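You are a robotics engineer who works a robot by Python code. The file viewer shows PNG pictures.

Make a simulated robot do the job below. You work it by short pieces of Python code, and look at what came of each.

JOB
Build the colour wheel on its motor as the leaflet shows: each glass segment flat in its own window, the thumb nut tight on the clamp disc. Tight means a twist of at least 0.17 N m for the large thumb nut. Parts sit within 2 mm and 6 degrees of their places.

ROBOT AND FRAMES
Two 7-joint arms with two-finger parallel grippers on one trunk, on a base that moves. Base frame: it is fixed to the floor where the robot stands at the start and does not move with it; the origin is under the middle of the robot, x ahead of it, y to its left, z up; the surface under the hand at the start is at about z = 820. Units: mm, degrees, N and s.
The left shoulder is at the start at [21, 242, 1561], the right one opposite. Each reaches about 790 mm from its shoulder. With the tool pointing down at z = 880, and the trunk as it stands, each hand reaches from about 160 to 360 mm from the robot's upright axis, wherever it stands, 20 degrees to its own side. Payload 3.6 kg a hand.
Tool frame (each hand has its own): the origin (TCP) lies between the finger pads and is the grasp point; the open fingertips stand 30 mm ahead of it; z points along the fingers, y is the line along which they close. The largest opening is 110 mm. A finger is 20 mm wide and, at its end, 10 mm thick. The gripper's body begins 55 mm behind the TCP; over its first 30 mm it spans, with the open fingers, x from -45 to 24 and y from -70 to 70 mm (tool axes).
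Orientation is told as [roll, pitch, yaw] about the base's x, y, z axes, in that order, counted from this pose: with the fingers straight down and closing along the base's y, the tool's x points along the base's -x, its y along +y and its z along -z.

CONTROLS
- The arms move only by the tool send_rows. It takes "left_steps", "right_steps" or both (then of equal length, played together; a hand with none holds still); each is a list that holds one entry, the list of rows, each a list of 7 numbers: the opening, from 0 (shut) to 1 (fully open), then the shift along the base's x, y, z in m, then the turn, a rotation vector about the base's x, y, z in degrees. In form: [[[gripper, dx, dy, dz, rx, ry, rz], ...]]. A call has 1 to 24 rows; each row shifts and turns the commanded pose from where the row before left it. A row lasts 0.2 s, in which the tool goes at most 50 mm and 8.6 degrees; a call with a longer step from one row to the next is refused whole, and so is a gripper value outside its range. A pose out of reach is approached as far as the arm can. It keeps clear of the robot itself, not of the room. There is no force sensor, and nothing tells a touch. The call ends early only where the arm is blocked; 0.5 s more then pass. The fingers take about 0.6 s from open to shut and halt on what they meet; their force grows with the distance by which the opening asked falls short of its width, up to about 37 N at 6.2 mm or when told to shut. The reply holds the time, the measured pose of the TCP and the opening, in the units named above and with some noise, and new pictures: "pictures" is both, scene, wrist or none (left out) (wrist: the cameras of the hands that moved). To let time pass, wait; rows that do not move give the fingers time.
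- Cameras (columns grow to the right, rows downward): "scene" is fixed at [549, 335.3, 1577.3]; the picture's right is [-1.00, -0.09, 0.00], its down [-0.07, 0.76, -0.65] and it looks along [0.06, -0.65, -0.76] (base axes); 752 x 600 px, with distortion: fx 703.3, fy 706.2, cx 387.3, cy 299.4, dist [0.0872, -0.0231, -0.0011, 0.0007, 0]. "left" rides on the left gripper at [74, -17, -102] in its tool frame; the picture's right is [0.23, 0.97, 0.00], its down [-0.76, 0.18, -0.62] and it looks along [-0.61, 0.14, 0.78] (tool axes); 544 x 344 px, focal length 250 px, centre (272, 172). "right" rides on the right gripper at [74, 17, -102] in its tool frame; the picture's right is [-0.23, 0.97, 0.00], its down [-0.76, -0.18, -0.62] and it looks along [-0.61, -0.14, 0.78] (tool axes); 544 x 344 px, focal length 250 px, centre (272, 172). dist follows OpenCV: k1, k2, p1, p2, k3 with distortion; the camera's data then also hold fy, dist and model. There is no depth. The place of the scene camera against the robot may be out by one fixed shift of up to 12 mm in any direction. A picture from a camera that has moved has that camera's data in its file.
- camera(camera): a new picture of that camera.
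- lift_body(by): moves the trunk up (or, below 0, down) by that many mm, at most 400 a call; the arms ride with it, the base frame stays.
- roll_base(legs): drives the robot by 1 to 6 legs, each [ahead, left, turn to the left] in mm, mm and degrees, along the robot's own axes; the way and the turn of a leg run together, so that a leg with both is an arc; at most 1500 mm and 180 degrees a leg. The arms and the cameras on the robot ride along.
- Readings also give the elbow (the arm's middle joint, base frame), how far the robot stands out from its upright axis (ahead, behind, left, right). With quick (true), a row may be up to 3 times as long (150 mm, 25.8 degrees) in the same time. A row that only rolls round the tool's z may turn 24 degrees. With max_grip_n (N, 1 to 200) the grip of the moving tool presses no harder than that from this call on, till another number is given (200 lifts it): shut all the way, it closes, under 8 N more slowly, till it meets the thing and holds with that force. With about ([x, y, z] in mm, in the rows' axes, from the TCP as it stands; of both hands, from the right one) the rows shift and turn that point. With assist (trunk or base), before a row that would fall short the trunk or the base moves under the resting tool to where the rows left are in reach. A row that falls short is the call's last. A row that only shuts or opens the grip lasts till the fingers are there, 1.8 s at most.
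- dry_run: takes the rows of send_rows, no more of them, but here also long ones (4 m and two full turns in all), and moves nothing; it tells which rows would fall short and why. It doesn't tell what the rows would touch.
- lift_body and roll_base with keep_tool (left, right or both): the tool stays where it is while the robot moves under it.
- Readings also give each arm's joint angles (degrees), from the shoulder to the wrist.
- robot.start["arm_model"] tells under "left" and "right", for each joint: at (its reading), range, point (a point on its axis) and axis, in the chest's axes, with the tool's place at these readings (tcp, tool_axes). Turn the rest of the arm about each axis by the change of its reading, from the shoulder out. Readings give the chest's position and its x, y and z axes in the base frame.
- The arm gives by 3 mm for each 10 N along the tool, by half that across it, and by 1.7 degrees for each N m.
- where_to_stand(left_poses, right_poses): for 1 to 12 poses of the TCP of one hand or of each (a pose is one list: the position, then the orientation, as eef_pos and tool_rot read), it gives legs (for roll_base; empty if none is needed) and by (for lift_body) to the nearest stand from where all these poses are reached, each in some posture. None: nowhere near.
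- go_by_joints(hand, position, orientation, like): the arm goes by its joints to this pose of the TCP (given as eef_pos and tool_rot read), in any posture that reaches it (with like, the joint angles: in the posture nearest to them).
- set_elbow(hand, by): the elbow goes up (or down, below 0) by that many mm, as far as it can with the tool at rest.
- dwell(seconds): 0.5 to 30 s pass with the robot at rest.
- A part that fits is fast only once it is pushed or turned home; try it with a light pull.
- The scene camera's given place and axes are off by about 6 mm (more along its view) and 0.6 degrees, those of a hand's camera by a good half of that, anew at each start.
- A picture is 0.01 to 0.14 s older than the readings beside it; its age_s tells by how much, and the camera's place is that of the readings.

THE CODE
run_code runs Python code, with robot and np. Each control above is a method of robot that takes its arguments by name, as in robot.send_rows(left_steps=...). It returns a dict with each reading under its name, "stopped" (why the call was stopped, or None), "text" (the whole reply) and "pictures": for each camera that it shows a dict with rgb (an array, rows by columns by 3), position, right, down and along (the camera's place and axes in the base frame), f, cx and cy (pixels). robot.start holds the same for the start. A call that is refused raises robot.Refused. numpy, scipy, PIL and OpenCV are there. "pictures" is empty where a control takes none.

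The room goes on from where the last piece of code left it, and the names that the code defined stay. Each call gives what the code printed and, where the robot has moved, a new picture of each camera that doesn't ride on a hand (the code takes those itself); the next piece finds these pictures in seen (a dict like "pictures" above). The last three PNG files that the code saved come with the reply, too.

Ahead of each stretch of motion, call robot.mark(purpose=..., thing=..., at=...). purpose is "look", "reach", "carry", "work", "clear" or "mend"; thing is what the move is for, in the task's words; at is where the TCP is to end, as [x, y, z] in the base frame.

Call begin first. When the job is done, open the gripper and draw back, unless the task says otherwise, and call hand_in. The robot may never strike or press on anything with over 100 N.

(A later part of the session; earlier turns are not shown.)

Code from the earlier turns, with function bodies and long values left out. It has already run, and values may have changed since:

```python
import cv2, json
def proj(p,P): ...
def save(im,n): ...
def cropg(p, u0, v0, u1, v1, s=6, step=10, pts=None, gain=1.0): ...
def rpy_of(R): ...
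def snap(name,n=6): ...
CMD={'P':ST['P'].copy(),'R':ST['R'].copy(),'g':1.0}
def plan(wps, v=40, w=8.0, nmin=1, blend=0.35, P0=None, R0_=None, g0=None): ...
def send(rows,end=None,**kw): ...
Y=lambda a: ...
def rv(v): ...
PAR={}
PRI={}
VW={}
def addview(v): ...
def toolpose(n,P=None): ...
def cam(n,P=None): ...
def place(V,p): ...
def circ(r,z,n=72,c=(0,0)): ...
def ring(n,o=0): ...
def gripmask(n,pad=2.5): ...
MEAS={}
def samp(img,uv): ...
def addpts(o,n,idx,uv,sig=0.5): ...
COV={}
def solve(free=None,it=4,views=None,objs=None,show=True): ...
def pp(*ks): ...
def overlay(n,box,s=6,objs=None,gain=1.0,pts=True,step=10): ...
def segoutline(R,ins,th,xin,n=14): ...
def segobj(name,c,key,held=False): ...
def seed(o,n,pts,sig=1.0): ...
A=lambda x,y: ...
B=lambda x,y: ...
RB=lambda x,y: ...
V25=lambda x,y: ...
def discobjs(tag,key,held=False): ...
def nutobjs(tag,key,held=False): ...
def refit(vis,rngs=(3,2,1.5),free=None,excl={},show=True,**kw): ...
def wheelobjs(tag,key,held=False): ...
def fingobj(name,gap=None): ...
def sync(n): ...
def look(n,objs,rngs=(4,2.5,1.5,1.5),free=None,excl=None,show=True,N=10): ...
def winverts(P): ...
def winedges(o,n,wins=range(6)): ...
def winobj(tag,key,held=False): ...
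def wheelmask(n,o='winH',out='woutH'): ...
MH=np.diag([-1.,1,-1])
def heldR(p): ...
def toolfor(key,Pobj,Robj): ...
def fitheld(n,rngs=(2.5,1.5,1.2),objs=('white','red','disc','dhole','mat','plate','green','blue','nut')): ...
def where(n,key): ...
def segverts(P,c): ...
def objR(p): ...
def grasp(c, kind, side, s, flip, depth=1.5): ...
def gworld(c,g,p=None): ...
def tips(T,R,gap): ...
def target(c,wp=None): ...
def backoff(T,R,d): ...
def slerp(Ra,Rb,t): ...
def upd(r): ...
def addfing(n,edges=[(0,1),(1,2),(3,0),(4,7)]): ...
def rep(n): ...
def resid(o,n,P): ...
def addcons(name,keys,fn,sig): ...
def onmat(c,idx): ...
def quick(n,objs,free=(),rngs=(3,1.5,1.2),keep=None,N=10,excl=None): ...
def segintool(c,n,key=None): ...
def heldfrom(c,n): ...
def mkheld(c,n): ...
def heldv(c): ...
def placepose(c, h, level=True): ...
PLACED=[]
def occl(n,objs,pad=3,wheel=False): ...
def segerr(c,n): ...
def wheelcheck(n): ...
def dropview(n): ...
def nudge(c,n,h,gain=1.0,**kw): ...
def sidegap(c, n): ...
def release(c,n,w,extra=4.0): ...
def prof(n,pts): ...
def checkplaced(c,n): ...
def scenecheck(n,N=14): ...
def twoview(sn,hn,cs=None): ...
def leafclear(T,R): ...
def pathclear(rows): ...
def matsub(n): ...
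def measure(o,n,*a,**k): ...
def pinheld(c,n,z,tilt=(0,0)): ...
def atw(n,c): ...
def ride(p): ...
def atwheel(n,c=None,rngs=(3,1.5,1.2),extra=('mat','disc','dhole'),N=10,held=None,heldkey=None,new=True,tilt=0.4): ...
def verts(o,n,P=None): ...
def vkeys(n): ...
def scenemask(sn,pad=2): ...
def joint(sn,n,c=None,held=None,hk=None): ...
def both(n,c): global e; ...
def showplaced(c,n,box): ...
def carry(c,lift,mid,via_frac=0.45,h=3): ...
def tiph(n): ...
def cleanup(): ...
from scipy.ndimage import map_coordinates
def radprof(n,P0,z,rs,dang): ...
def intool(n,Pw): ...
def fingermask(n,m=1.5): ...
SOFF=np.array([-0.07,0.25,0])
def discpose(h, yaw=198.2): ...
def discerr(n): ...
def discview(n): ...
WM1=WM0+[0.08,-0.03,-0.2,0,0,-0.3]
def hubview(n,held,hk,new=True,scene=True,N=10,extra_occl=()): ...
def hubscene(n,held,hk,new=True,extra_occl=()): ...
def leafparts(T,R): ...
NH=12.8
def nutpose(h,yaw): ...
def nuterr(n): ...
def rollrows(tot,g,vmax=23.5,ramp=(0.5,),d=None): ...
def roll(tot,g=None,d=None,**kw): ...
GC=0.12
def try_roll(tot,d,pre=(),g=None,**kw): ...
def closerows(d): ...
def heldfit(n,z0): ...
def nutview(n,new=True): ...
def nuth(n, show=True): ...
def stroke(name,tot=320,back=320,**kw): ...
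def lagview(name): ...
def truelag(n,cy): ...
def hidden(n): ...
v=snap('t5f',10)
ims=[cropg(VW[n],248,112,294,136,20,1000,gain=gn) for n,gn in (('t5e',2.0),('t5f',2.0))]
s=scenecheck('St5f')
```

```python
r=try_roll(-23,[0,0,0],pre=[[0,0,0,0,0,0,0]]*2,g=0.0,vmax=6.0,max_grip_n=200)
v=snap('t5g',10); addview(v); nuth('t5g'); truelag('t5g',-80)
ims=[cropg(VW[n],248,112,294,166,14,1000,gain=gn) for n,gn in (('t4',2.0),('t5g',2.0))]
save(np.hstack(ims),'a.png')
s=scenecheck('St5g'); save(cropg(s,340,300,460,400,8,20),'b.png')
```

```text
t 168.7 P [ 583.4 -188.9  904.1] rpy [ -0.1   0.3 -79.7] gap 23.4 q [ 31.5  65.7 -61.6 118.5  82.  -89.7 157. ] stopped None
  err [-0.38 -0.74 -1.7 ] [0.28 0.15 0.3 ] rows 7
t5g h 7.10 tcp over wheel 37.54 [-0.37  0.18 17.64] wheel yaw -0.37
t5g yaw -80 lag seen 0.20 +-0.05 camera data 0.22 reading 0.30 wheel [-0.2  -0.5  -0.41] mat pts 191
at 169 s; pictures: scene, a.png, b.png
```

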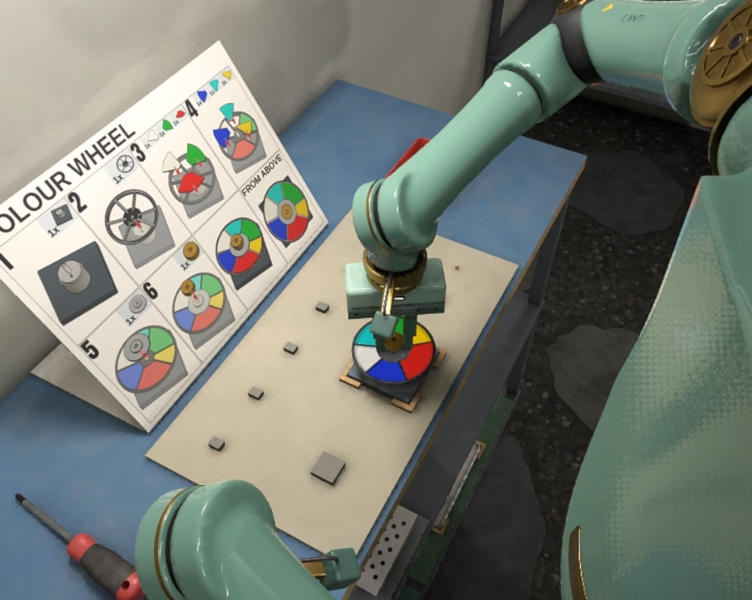

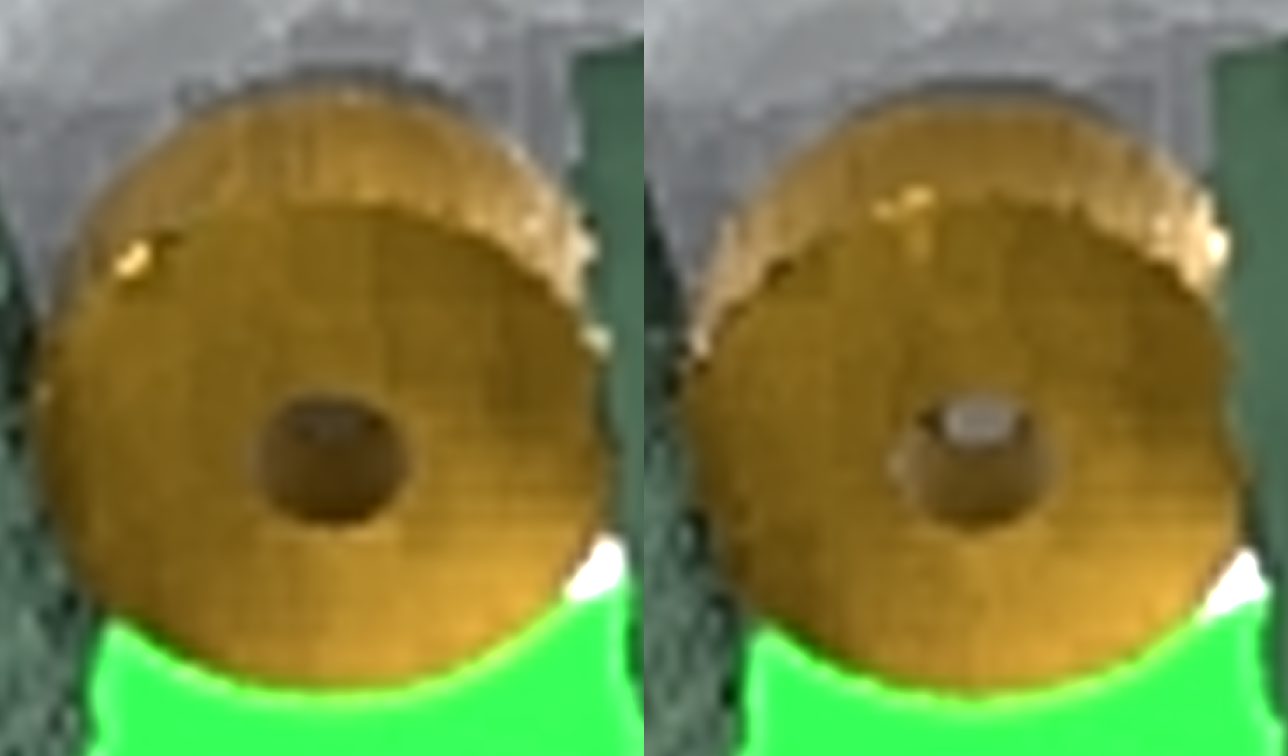

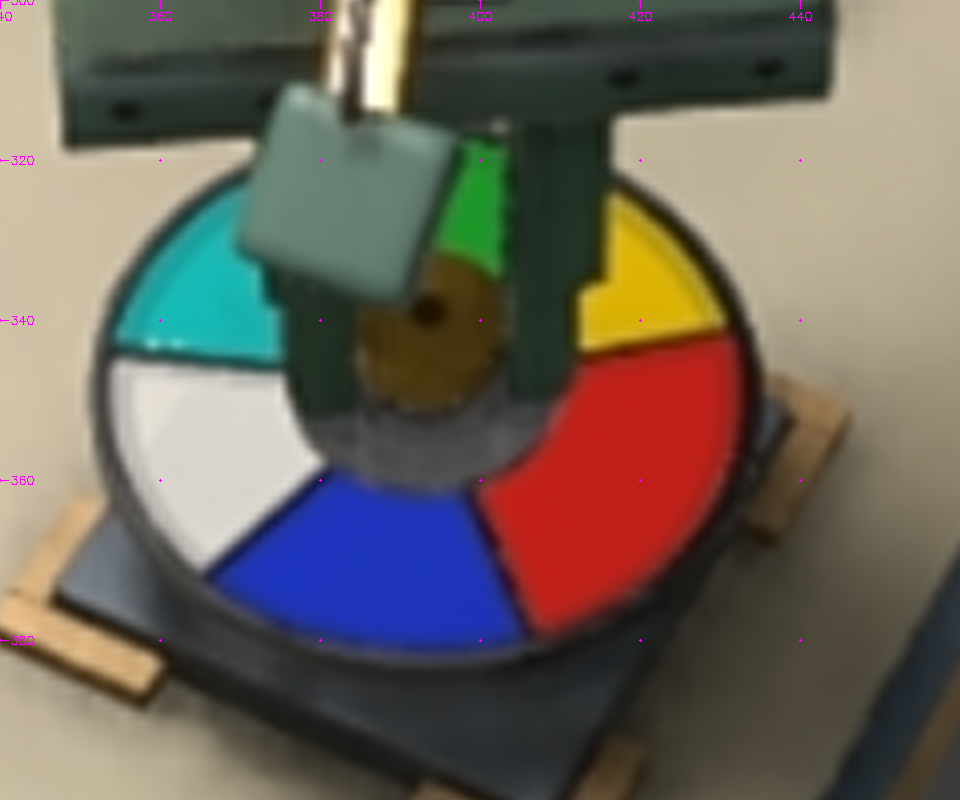

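```python
NUTIN={}
def nutin(n):
    # nut's place in the tool frame from its outline and hole, straight from this picture
    for k in [k for k in MEAS if k[1]==n]: MEAS.pop(k)
    PAR['h_nut'][:]=[0,0,-18.7,0,0,0]; PRI['h_nut'][0][:]=PAR['h_nut']; PRI['h_nut'][1][:]=[1,1,1.5,.05,.05,1e-3]
    for rng in (3,1.5,1.2):
        measure('nutH',n,rng); solve(it=2,free=['h_nut'],views=[n],objs=['nutH'],show=False)
    MEAS.pop(('nutH',n),None); NUTIN[n]=PAR['h_nut'].copy(); return NUTIN[n]
def ribprof(n,zs=np.arange(1.5,7.6,0.5),A=np.arange(-52,45,0.5),Rr=12.1):
    p=NUTIN[n] if n in NUTIN else nutin(n); X=MH@p[:3]; T,R=toolpose(n); c=cam(n)
    a=np.radians(A+13); out=[]
    for z in zs:
        pts=np.stack([X[0]+Rr*np.cos(a),X[1]+Rr*np.sin(a),np.full(len(a),X[2]+z)],1)@R.T+T
        uv=proj(c,pts)-0.5; out.append(map_coordinates(c['f32'][...,:2].mean(2),[uv[:,1],uv[:,0]],order=3))
    return A+13,np.array(out)
from scipy.ndimage import gaussian_filter1d
names=['n_grip','n_over','n_in','n_in2','t1','t1b','t2','t3a','t3','t4a','t4','t5a','t5b','t5c','t5d','t5e','t5f','t5g']
rows_=[]; SP=[]
for n in names:
    A,S=ribprof(n,zs=np.arange(-1,9.1,0.5)); L=np.log(np.maximum(S,5)); Hh=L-gaussian_filter1d(L,14,axis=1,mode='nearest')
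    im=np.clip(128+Hh*900,0,255).astype(np.uint8); im=cv2.resize(im,(len(A)*5,63),interpolation=cv2.INTER_LINEAR); im=np.dstack([im]*3).copy()
    cv2.putText(im,n,(2,15),cv2.FONT_HERSHEY_SIMPLEX,0.5,(255,0,0),1); im[-1]=(0,0,255); rows_.append(im)
    h=np.clip(Hh[5:17].mean(0),-.1,.1)*np.hanning(len(A))**.5; Ns=np.arange(10,64); SP.append(np.abs(np.exp(-1j*np.outer(Ns,np.radians(A)))@h))
    print(n,(MH@NUTIN[n][:3]).round(2))
print(dict(zip(Ns.tolist(),np.mean(SP,0).round(2).tolist())))
save(np.vstack(rows_),'a.png')
```

```text
n_grip [-0.36  0.07 20.07]
n_over [1.000e-02 9.000e-02 1.947e+01]
n_in [ 0.38  0.2  18.84]
n_in2 [ 0.37  0.17 18.86]
t1 [ 0.2   0.22 18.86]
t1b [ 0.25 -1.12 18.39]
t2 [ 0.17  0.25 17.31]
t3a [ 0.2  -0.26 17.66]
t3 [ 1.08  0.07 17.71]
t4a [ 0.35  0.08 17.35]
t4 [ 0.35  0.21 16.83]
t5a [-0.17 -0.13 18.69]
t5b [ 0.53  0.44 17.36]
t5c [ 0.49  0.24 18.9 ]
t5d [ 0.38  0.21 17.8 ]
t5e [ 0.45  0.24 17.45]
t5f [ 0.71  0.24 16.88]
t5g [-0.11  0.22 17.2 ]
{10: 0.72, 11: 0.63, 12: 0.52, 13: 0.42, 14: 0.39, 15: 0.43, 16: 0.47, 17: 0.49, 18: 0.51, 19: 0.59, 20: 0.67, 21: 0.68, 22: 0.62, 23: 0.57, 24: 0.53, 25: 0.52, 26: 0.5, 27: 0.45, 28: 0.38, 29: 0.38, 30: 0.38, 31: 0.4, 32: 0.41, 33: 0.42, 34: 0.43, 35: 0.41, 36: 0.38, 37: 0.4, 38: 0.43, 39: 0.44, 40: 0.41, 41: 0.37, 42: 0.42, 43: 0.59, 44: 0.72, 45: 0.75, 46: 0.68, 47: 0.55, 48: 0.41, 49: 0.37, 50: 0.37, 51: 0.36, 52: 0.34, 53: 0.32, 54: 0.31, 55: 0.27, 56: 0.23, 57: 0.23, 58: 0.24, 59: 0.25, 60: 0.24, 61: 0.22, 62: 0.2, 63: 0.19}
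at 169 s; pictures: a.png
```

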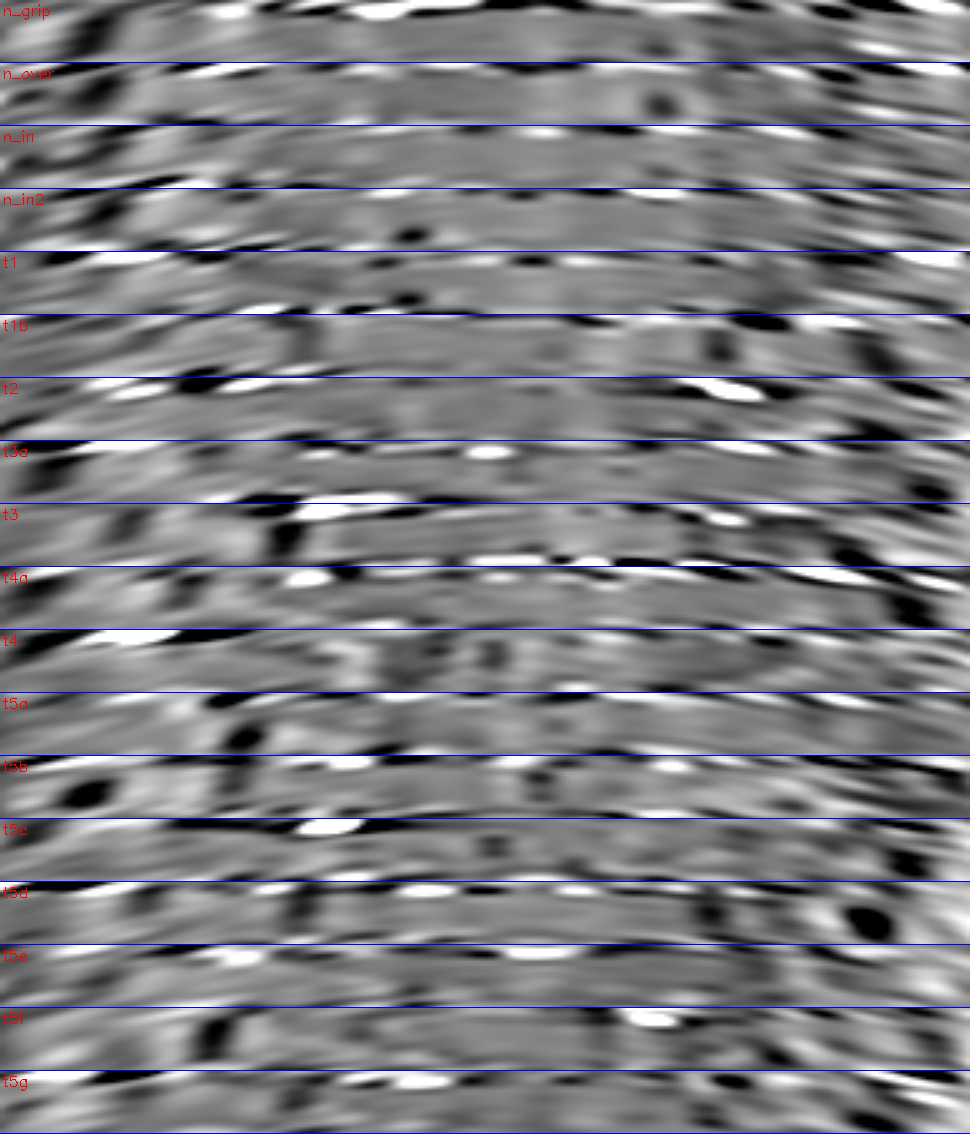

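```python
cy=-80
for n in ('t5h','t5i'):
    r=send([[0.0,0,0,0,0,0,-4.0]],(CMD['P'],rv([0,0,-4])@CMD['R'],0.0)); cy-=4
    v=snap(n,10); addview(v); truelag(n,cy)
rows_=[]
for n in ['t5d','t5e','t5f','t5g','t5h','t5i']:
    A,S=ribprof(n,zs=np.arange(-1,9.1,0.5)); L=np.log(np.maximum(S,5)); Hh=L-gaussian_filter1d(L,14,axis=1,mode='nearest')
    im=np.clip(128+Hh*1100,0,255).astype(np.uint8); im=cv2.resize(im,(len(A)*5,105),interpolation=cv2.INTER_LINEAR); im=np.dstack([im]*3).copy()
    cv2.putText(im,n,(2,15),cv2.FONT_HERSHEY_SIMPLEX,0.5,(255,0,0),1); im[-1]=(0,0,255); rows_.append(im)
    print(n,(MH@NUTIN[n][:3]).round(2))
save(np.vstack(rows_),'a.png')
save(np.vstack([cropg(VW[n],248,114,294,136,20,1000,gain=2.0) for n in ('t5g','t5h','t5i')]),'b.png')
```

```text
t 169.4 P [ 583.4 -188.9  904.2] rpy [ -0.1   0.1 -83.4] gap 23.4 q [ 31.3  65.7 -61.5 118.7  82.  -89.9 160.8] stopped None
  err [-0.38 -0.74 -1.6 ] [0.09 0.11 0.6 ] rows 1
t5h yaw -84 lag seen 0.57 +-0.05 camera data 0.55 reading 0.60 wheel [-0.02 -0.4  -0.54] mat pts 188
t 170.3 P [ 583.3 -189.   904.4] rpy [ -0.2   0.2 -87. ] gap 23.5 q [ 31.3  65.7 -61.4 118.5  82.2 -89.9 164.4] stopped None
  err [-0.48 -0.84 -1.4 ] [0.19 0.21 1.  ] rows 1
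t5i yaw -88 lag seen 0.85 +-0.05 camera data 0.74 reading 1.00 wheel [-0.21 -0.13 -0.73] mat pts 192
t5d [ 0.38  0.21 17.8 ]
t5e [ 0.45  0.24 17.45]
t5f [ 0.71  0.24 16.88]
t5g [-0.11  0.22 17.2 ]
t5h [-0.05  0.27 17.32]
t5i [-0.15  0.18 17.66]
at 170 s; pictures: scene, a.png, b.png
```

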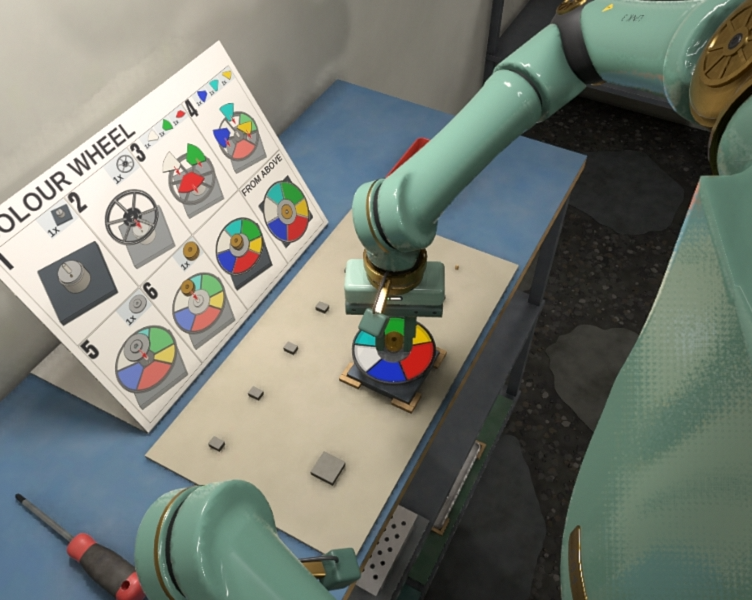

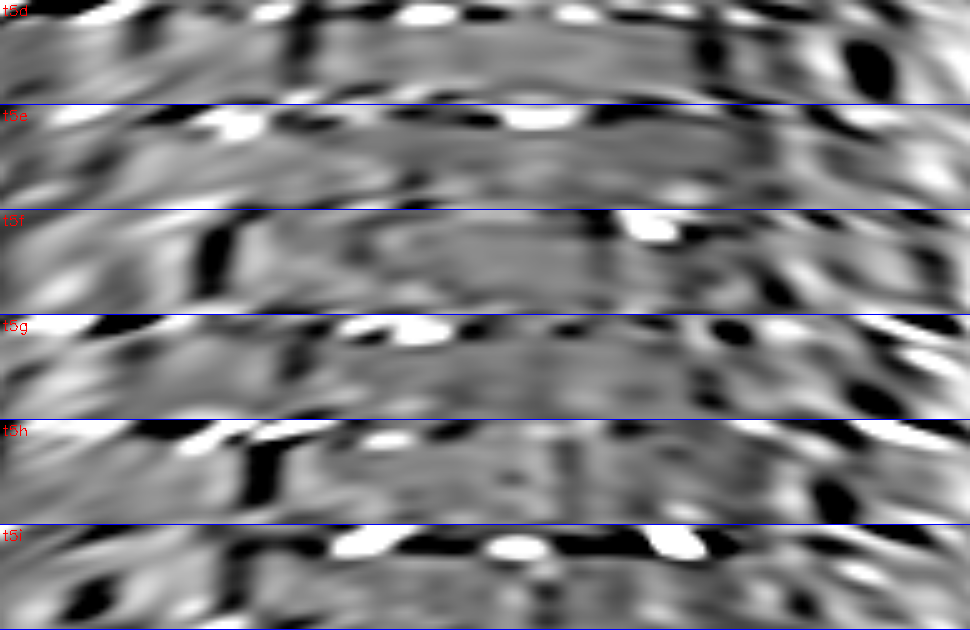

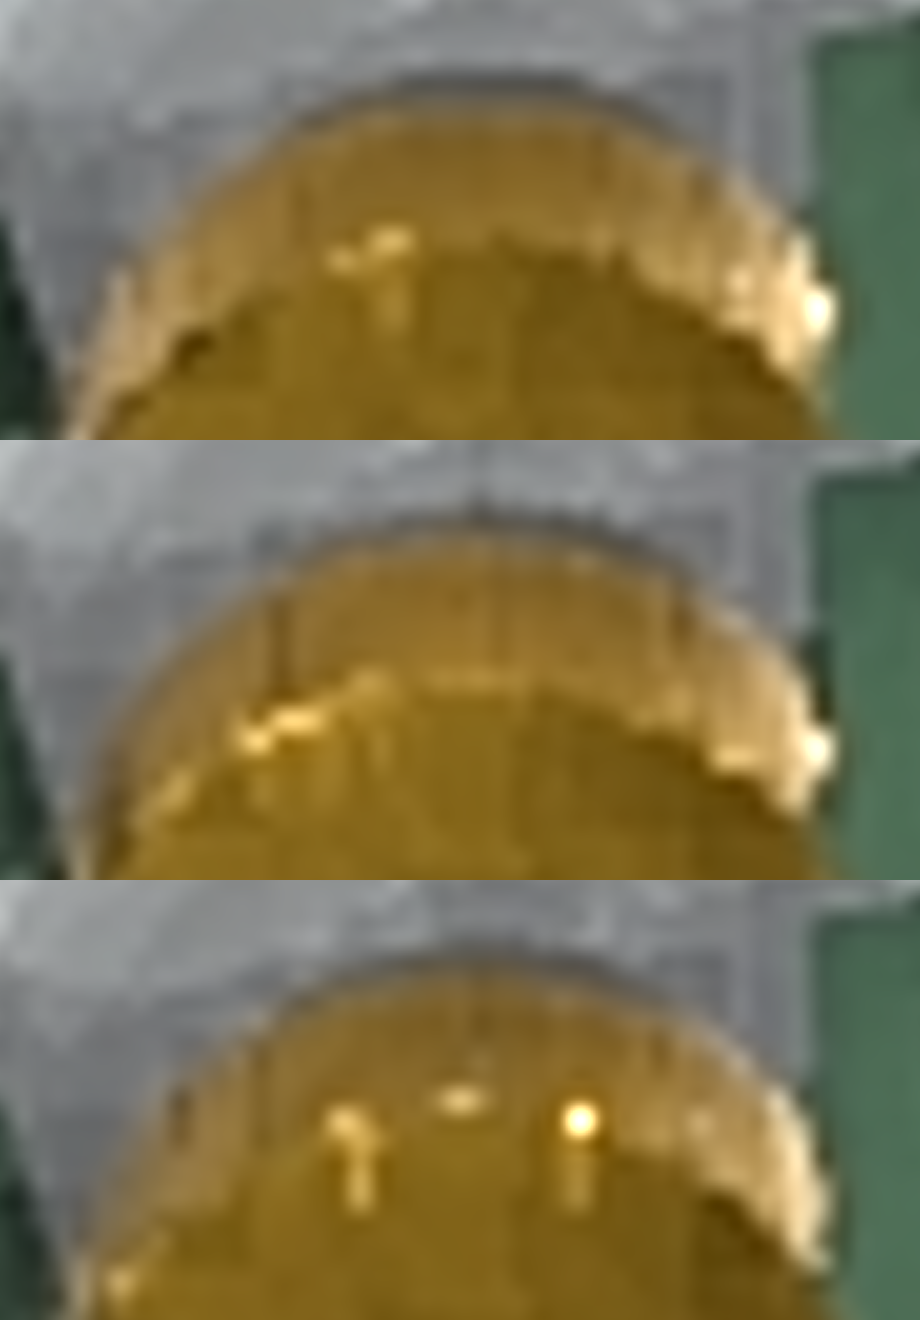

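```python
P=CMD['P'].copy(); Tend=P+[-40,-10,130]
robot.mark(purpose='clear',thing='thumb nut',at=[float(x) for x in Tend])
rowsA,end=plan([(P+[0,0,25],Y(-87),0.6,14),(Tend,Y(-70),1.0)],v=32,g0=0.4)
rows=[[0.4,0,0,0,0,0,0]]+rowsA
t=robot.dry_run(right_steps=[rows])['text']; print(t); pathclear(rows)
if 'every row' in t:
    r=send(rows,end)
    v=snap('fin',12); addview(v); s=scenecheck('Sfin',16)
    q=proj(cam('fin'),WM1[:3]); u,w_=int(q[0]),int(q[1]); print(q)
    save(cropg(v,max(u-70,0),max(w_-65,0),u+70,w_+65,7,1000,gain=1.1),'a.png')
    save(cropg(s,335,300,455,415,8,1000),'b.png')
```

```text
every row is in reach
leaflet 183.0 tip z [876, 881, 894, 913, 940, 967, 994, 1006]
t 172.7 P [ 545.  -199.6 1036.8] rpy [  0.1  -0.2 -69.8] gap 110.1 q [ 40.6  82.7 -55.3 139.5 103.1 -99.9 156.2] stopped None
  err [ 1.22 -1.44  1.  ] [-0.15 -0.16  0.2 ] rows 8
[309.43062505  61.73918971]
at 173 s; pictures: scene, a.png, b.png
```

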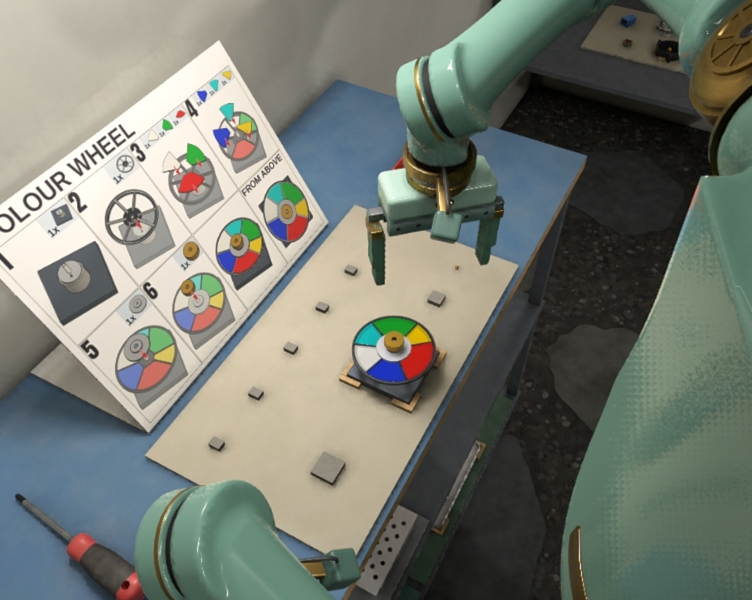

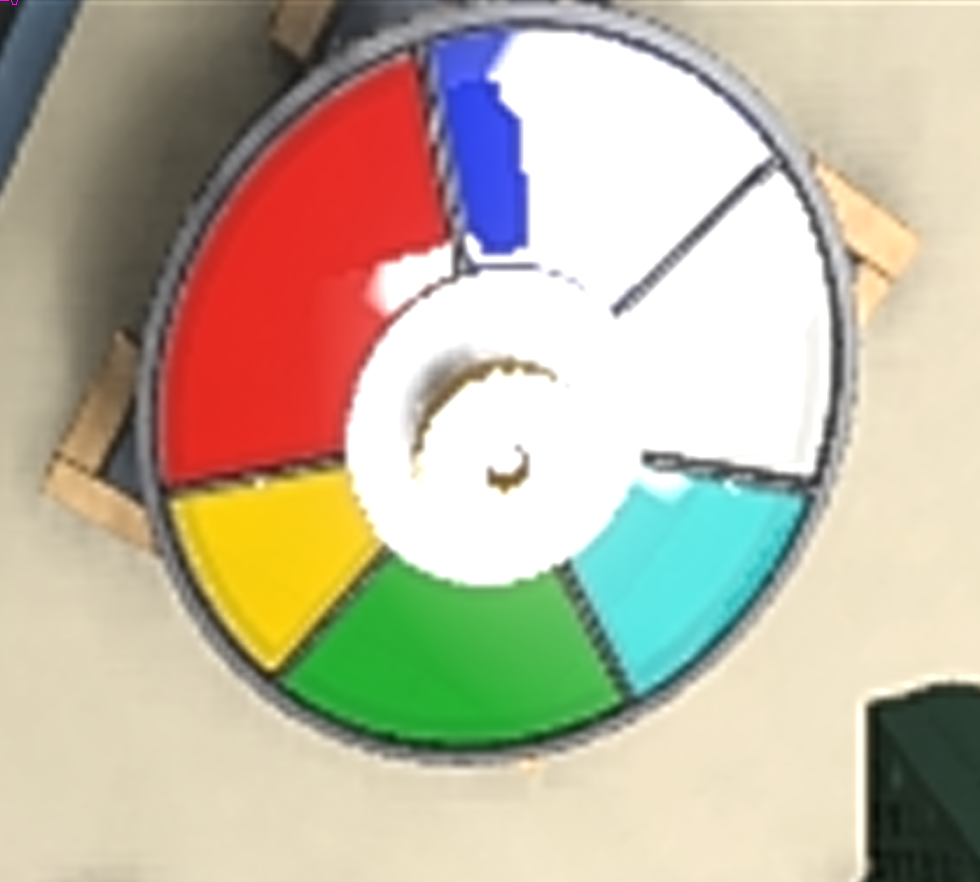

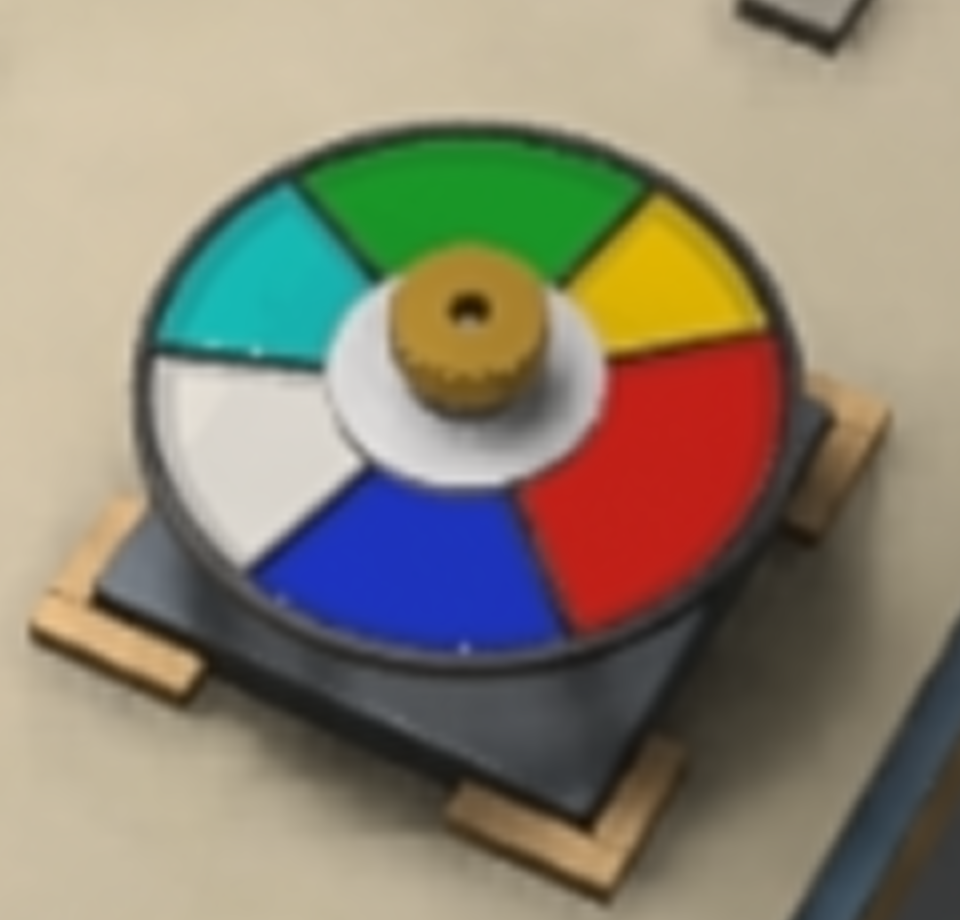

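```python
cleanup()
for k in [k for k in MEAS if k[0]=='nutP']: del MEAS[k]
PAR['wm'][:]=WM1; PRI['wm']=(WM1.copy(),np.array([1,1,.2,.5,.5,2]))
PAR['nm'][:]=[*(WM1[:2]+SOFF[:2]),WM1[2]+6.4+NH,0,0,0]; PRI['nm'][0][:]=PAR['nm']; PRI['nm'][1][:]=[1,.15,3,.05,.05,1e-3]
for rng in (1.5,1.2):
    k1=occl('Sfin',['discP','nutP'],2)
    measure('woutM','Sfin',rng,sig=0.5); measure('nutP','Sfin',rng,sig=0.25); measure('nholeP','Sfin',rng,sig=0.25)
    for p in PLACED: measure(p+'M','Sfin',rng,keep=k1,sig=0.25)
    solve(it=3,free=['nm','wm']+['d_'+p for p in PLACED]+['bm_'+p for p in PLACED],views=['Sfin'],show=False)
rep('Sfin'); print('wheel',(PAR['wm']-WM1).round(2)); print('nut',(PAR['nm'][:3]-PAR['wm'][:3]-[0,0,NH]).round(2)); print({p:PAR['d_'+p].round(2).tolist() for p in PLACED})
a=overlay('Sfin',(345,308,445,392),9,objs=['woutM','nutP']+[p+'T' for p in PLACED],pts=False,step=1000)
save(a,'a.png')
save(np.hstack([cropg(VW['S1'],0,0,752,600,1,1000),cropg(VW['Sfin'],0,0,752,600,1,1000)]),'b.png')
```

```text
Sfin {'woutM': (94, 0.07), 'nutP': (40, 0.17), 'nholeP': (16, 0.14), 'whiteM': (18, 0.05), 'greenM': (44, 0.05), 'redM': (49, 0.03), 'blueM': (34, 0.02), 'cyanM': (33, 0.04), 'yellowM': (32, 0.05)}
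wheel [-0.05  0.43 -0.03  0.19 -0.06 -0.65]
nut [-0.16 -0.18  6.59]
{'white': [0.21, 0.08, 0.29], 'green': [0.14, -0.66, -0.62], 'red': [-0.35, -0.17, 0.09], 'blue': [-0.4, 0.33, 0.39], 'cyan': [0.33, 0.36, -0.07], 'yellow': [-0.36, 0.15, -0.22]}
at 173 s; pictures: a.png, b.png
```

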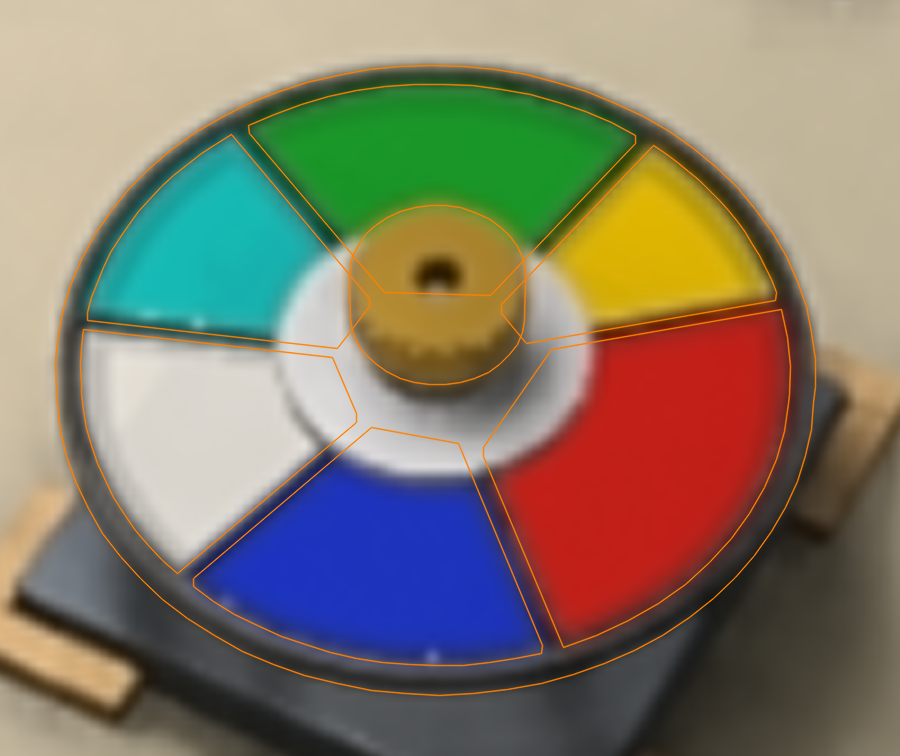

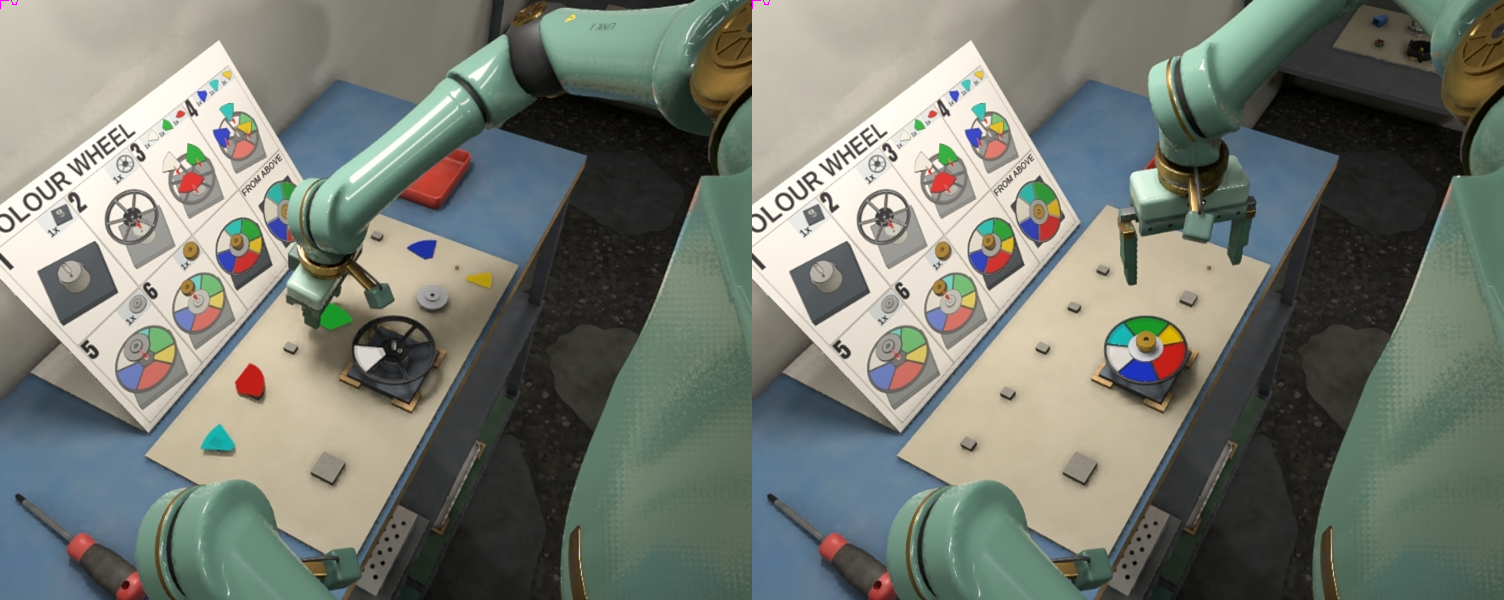

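Request:
hand_in()

```text
Handed in.
```

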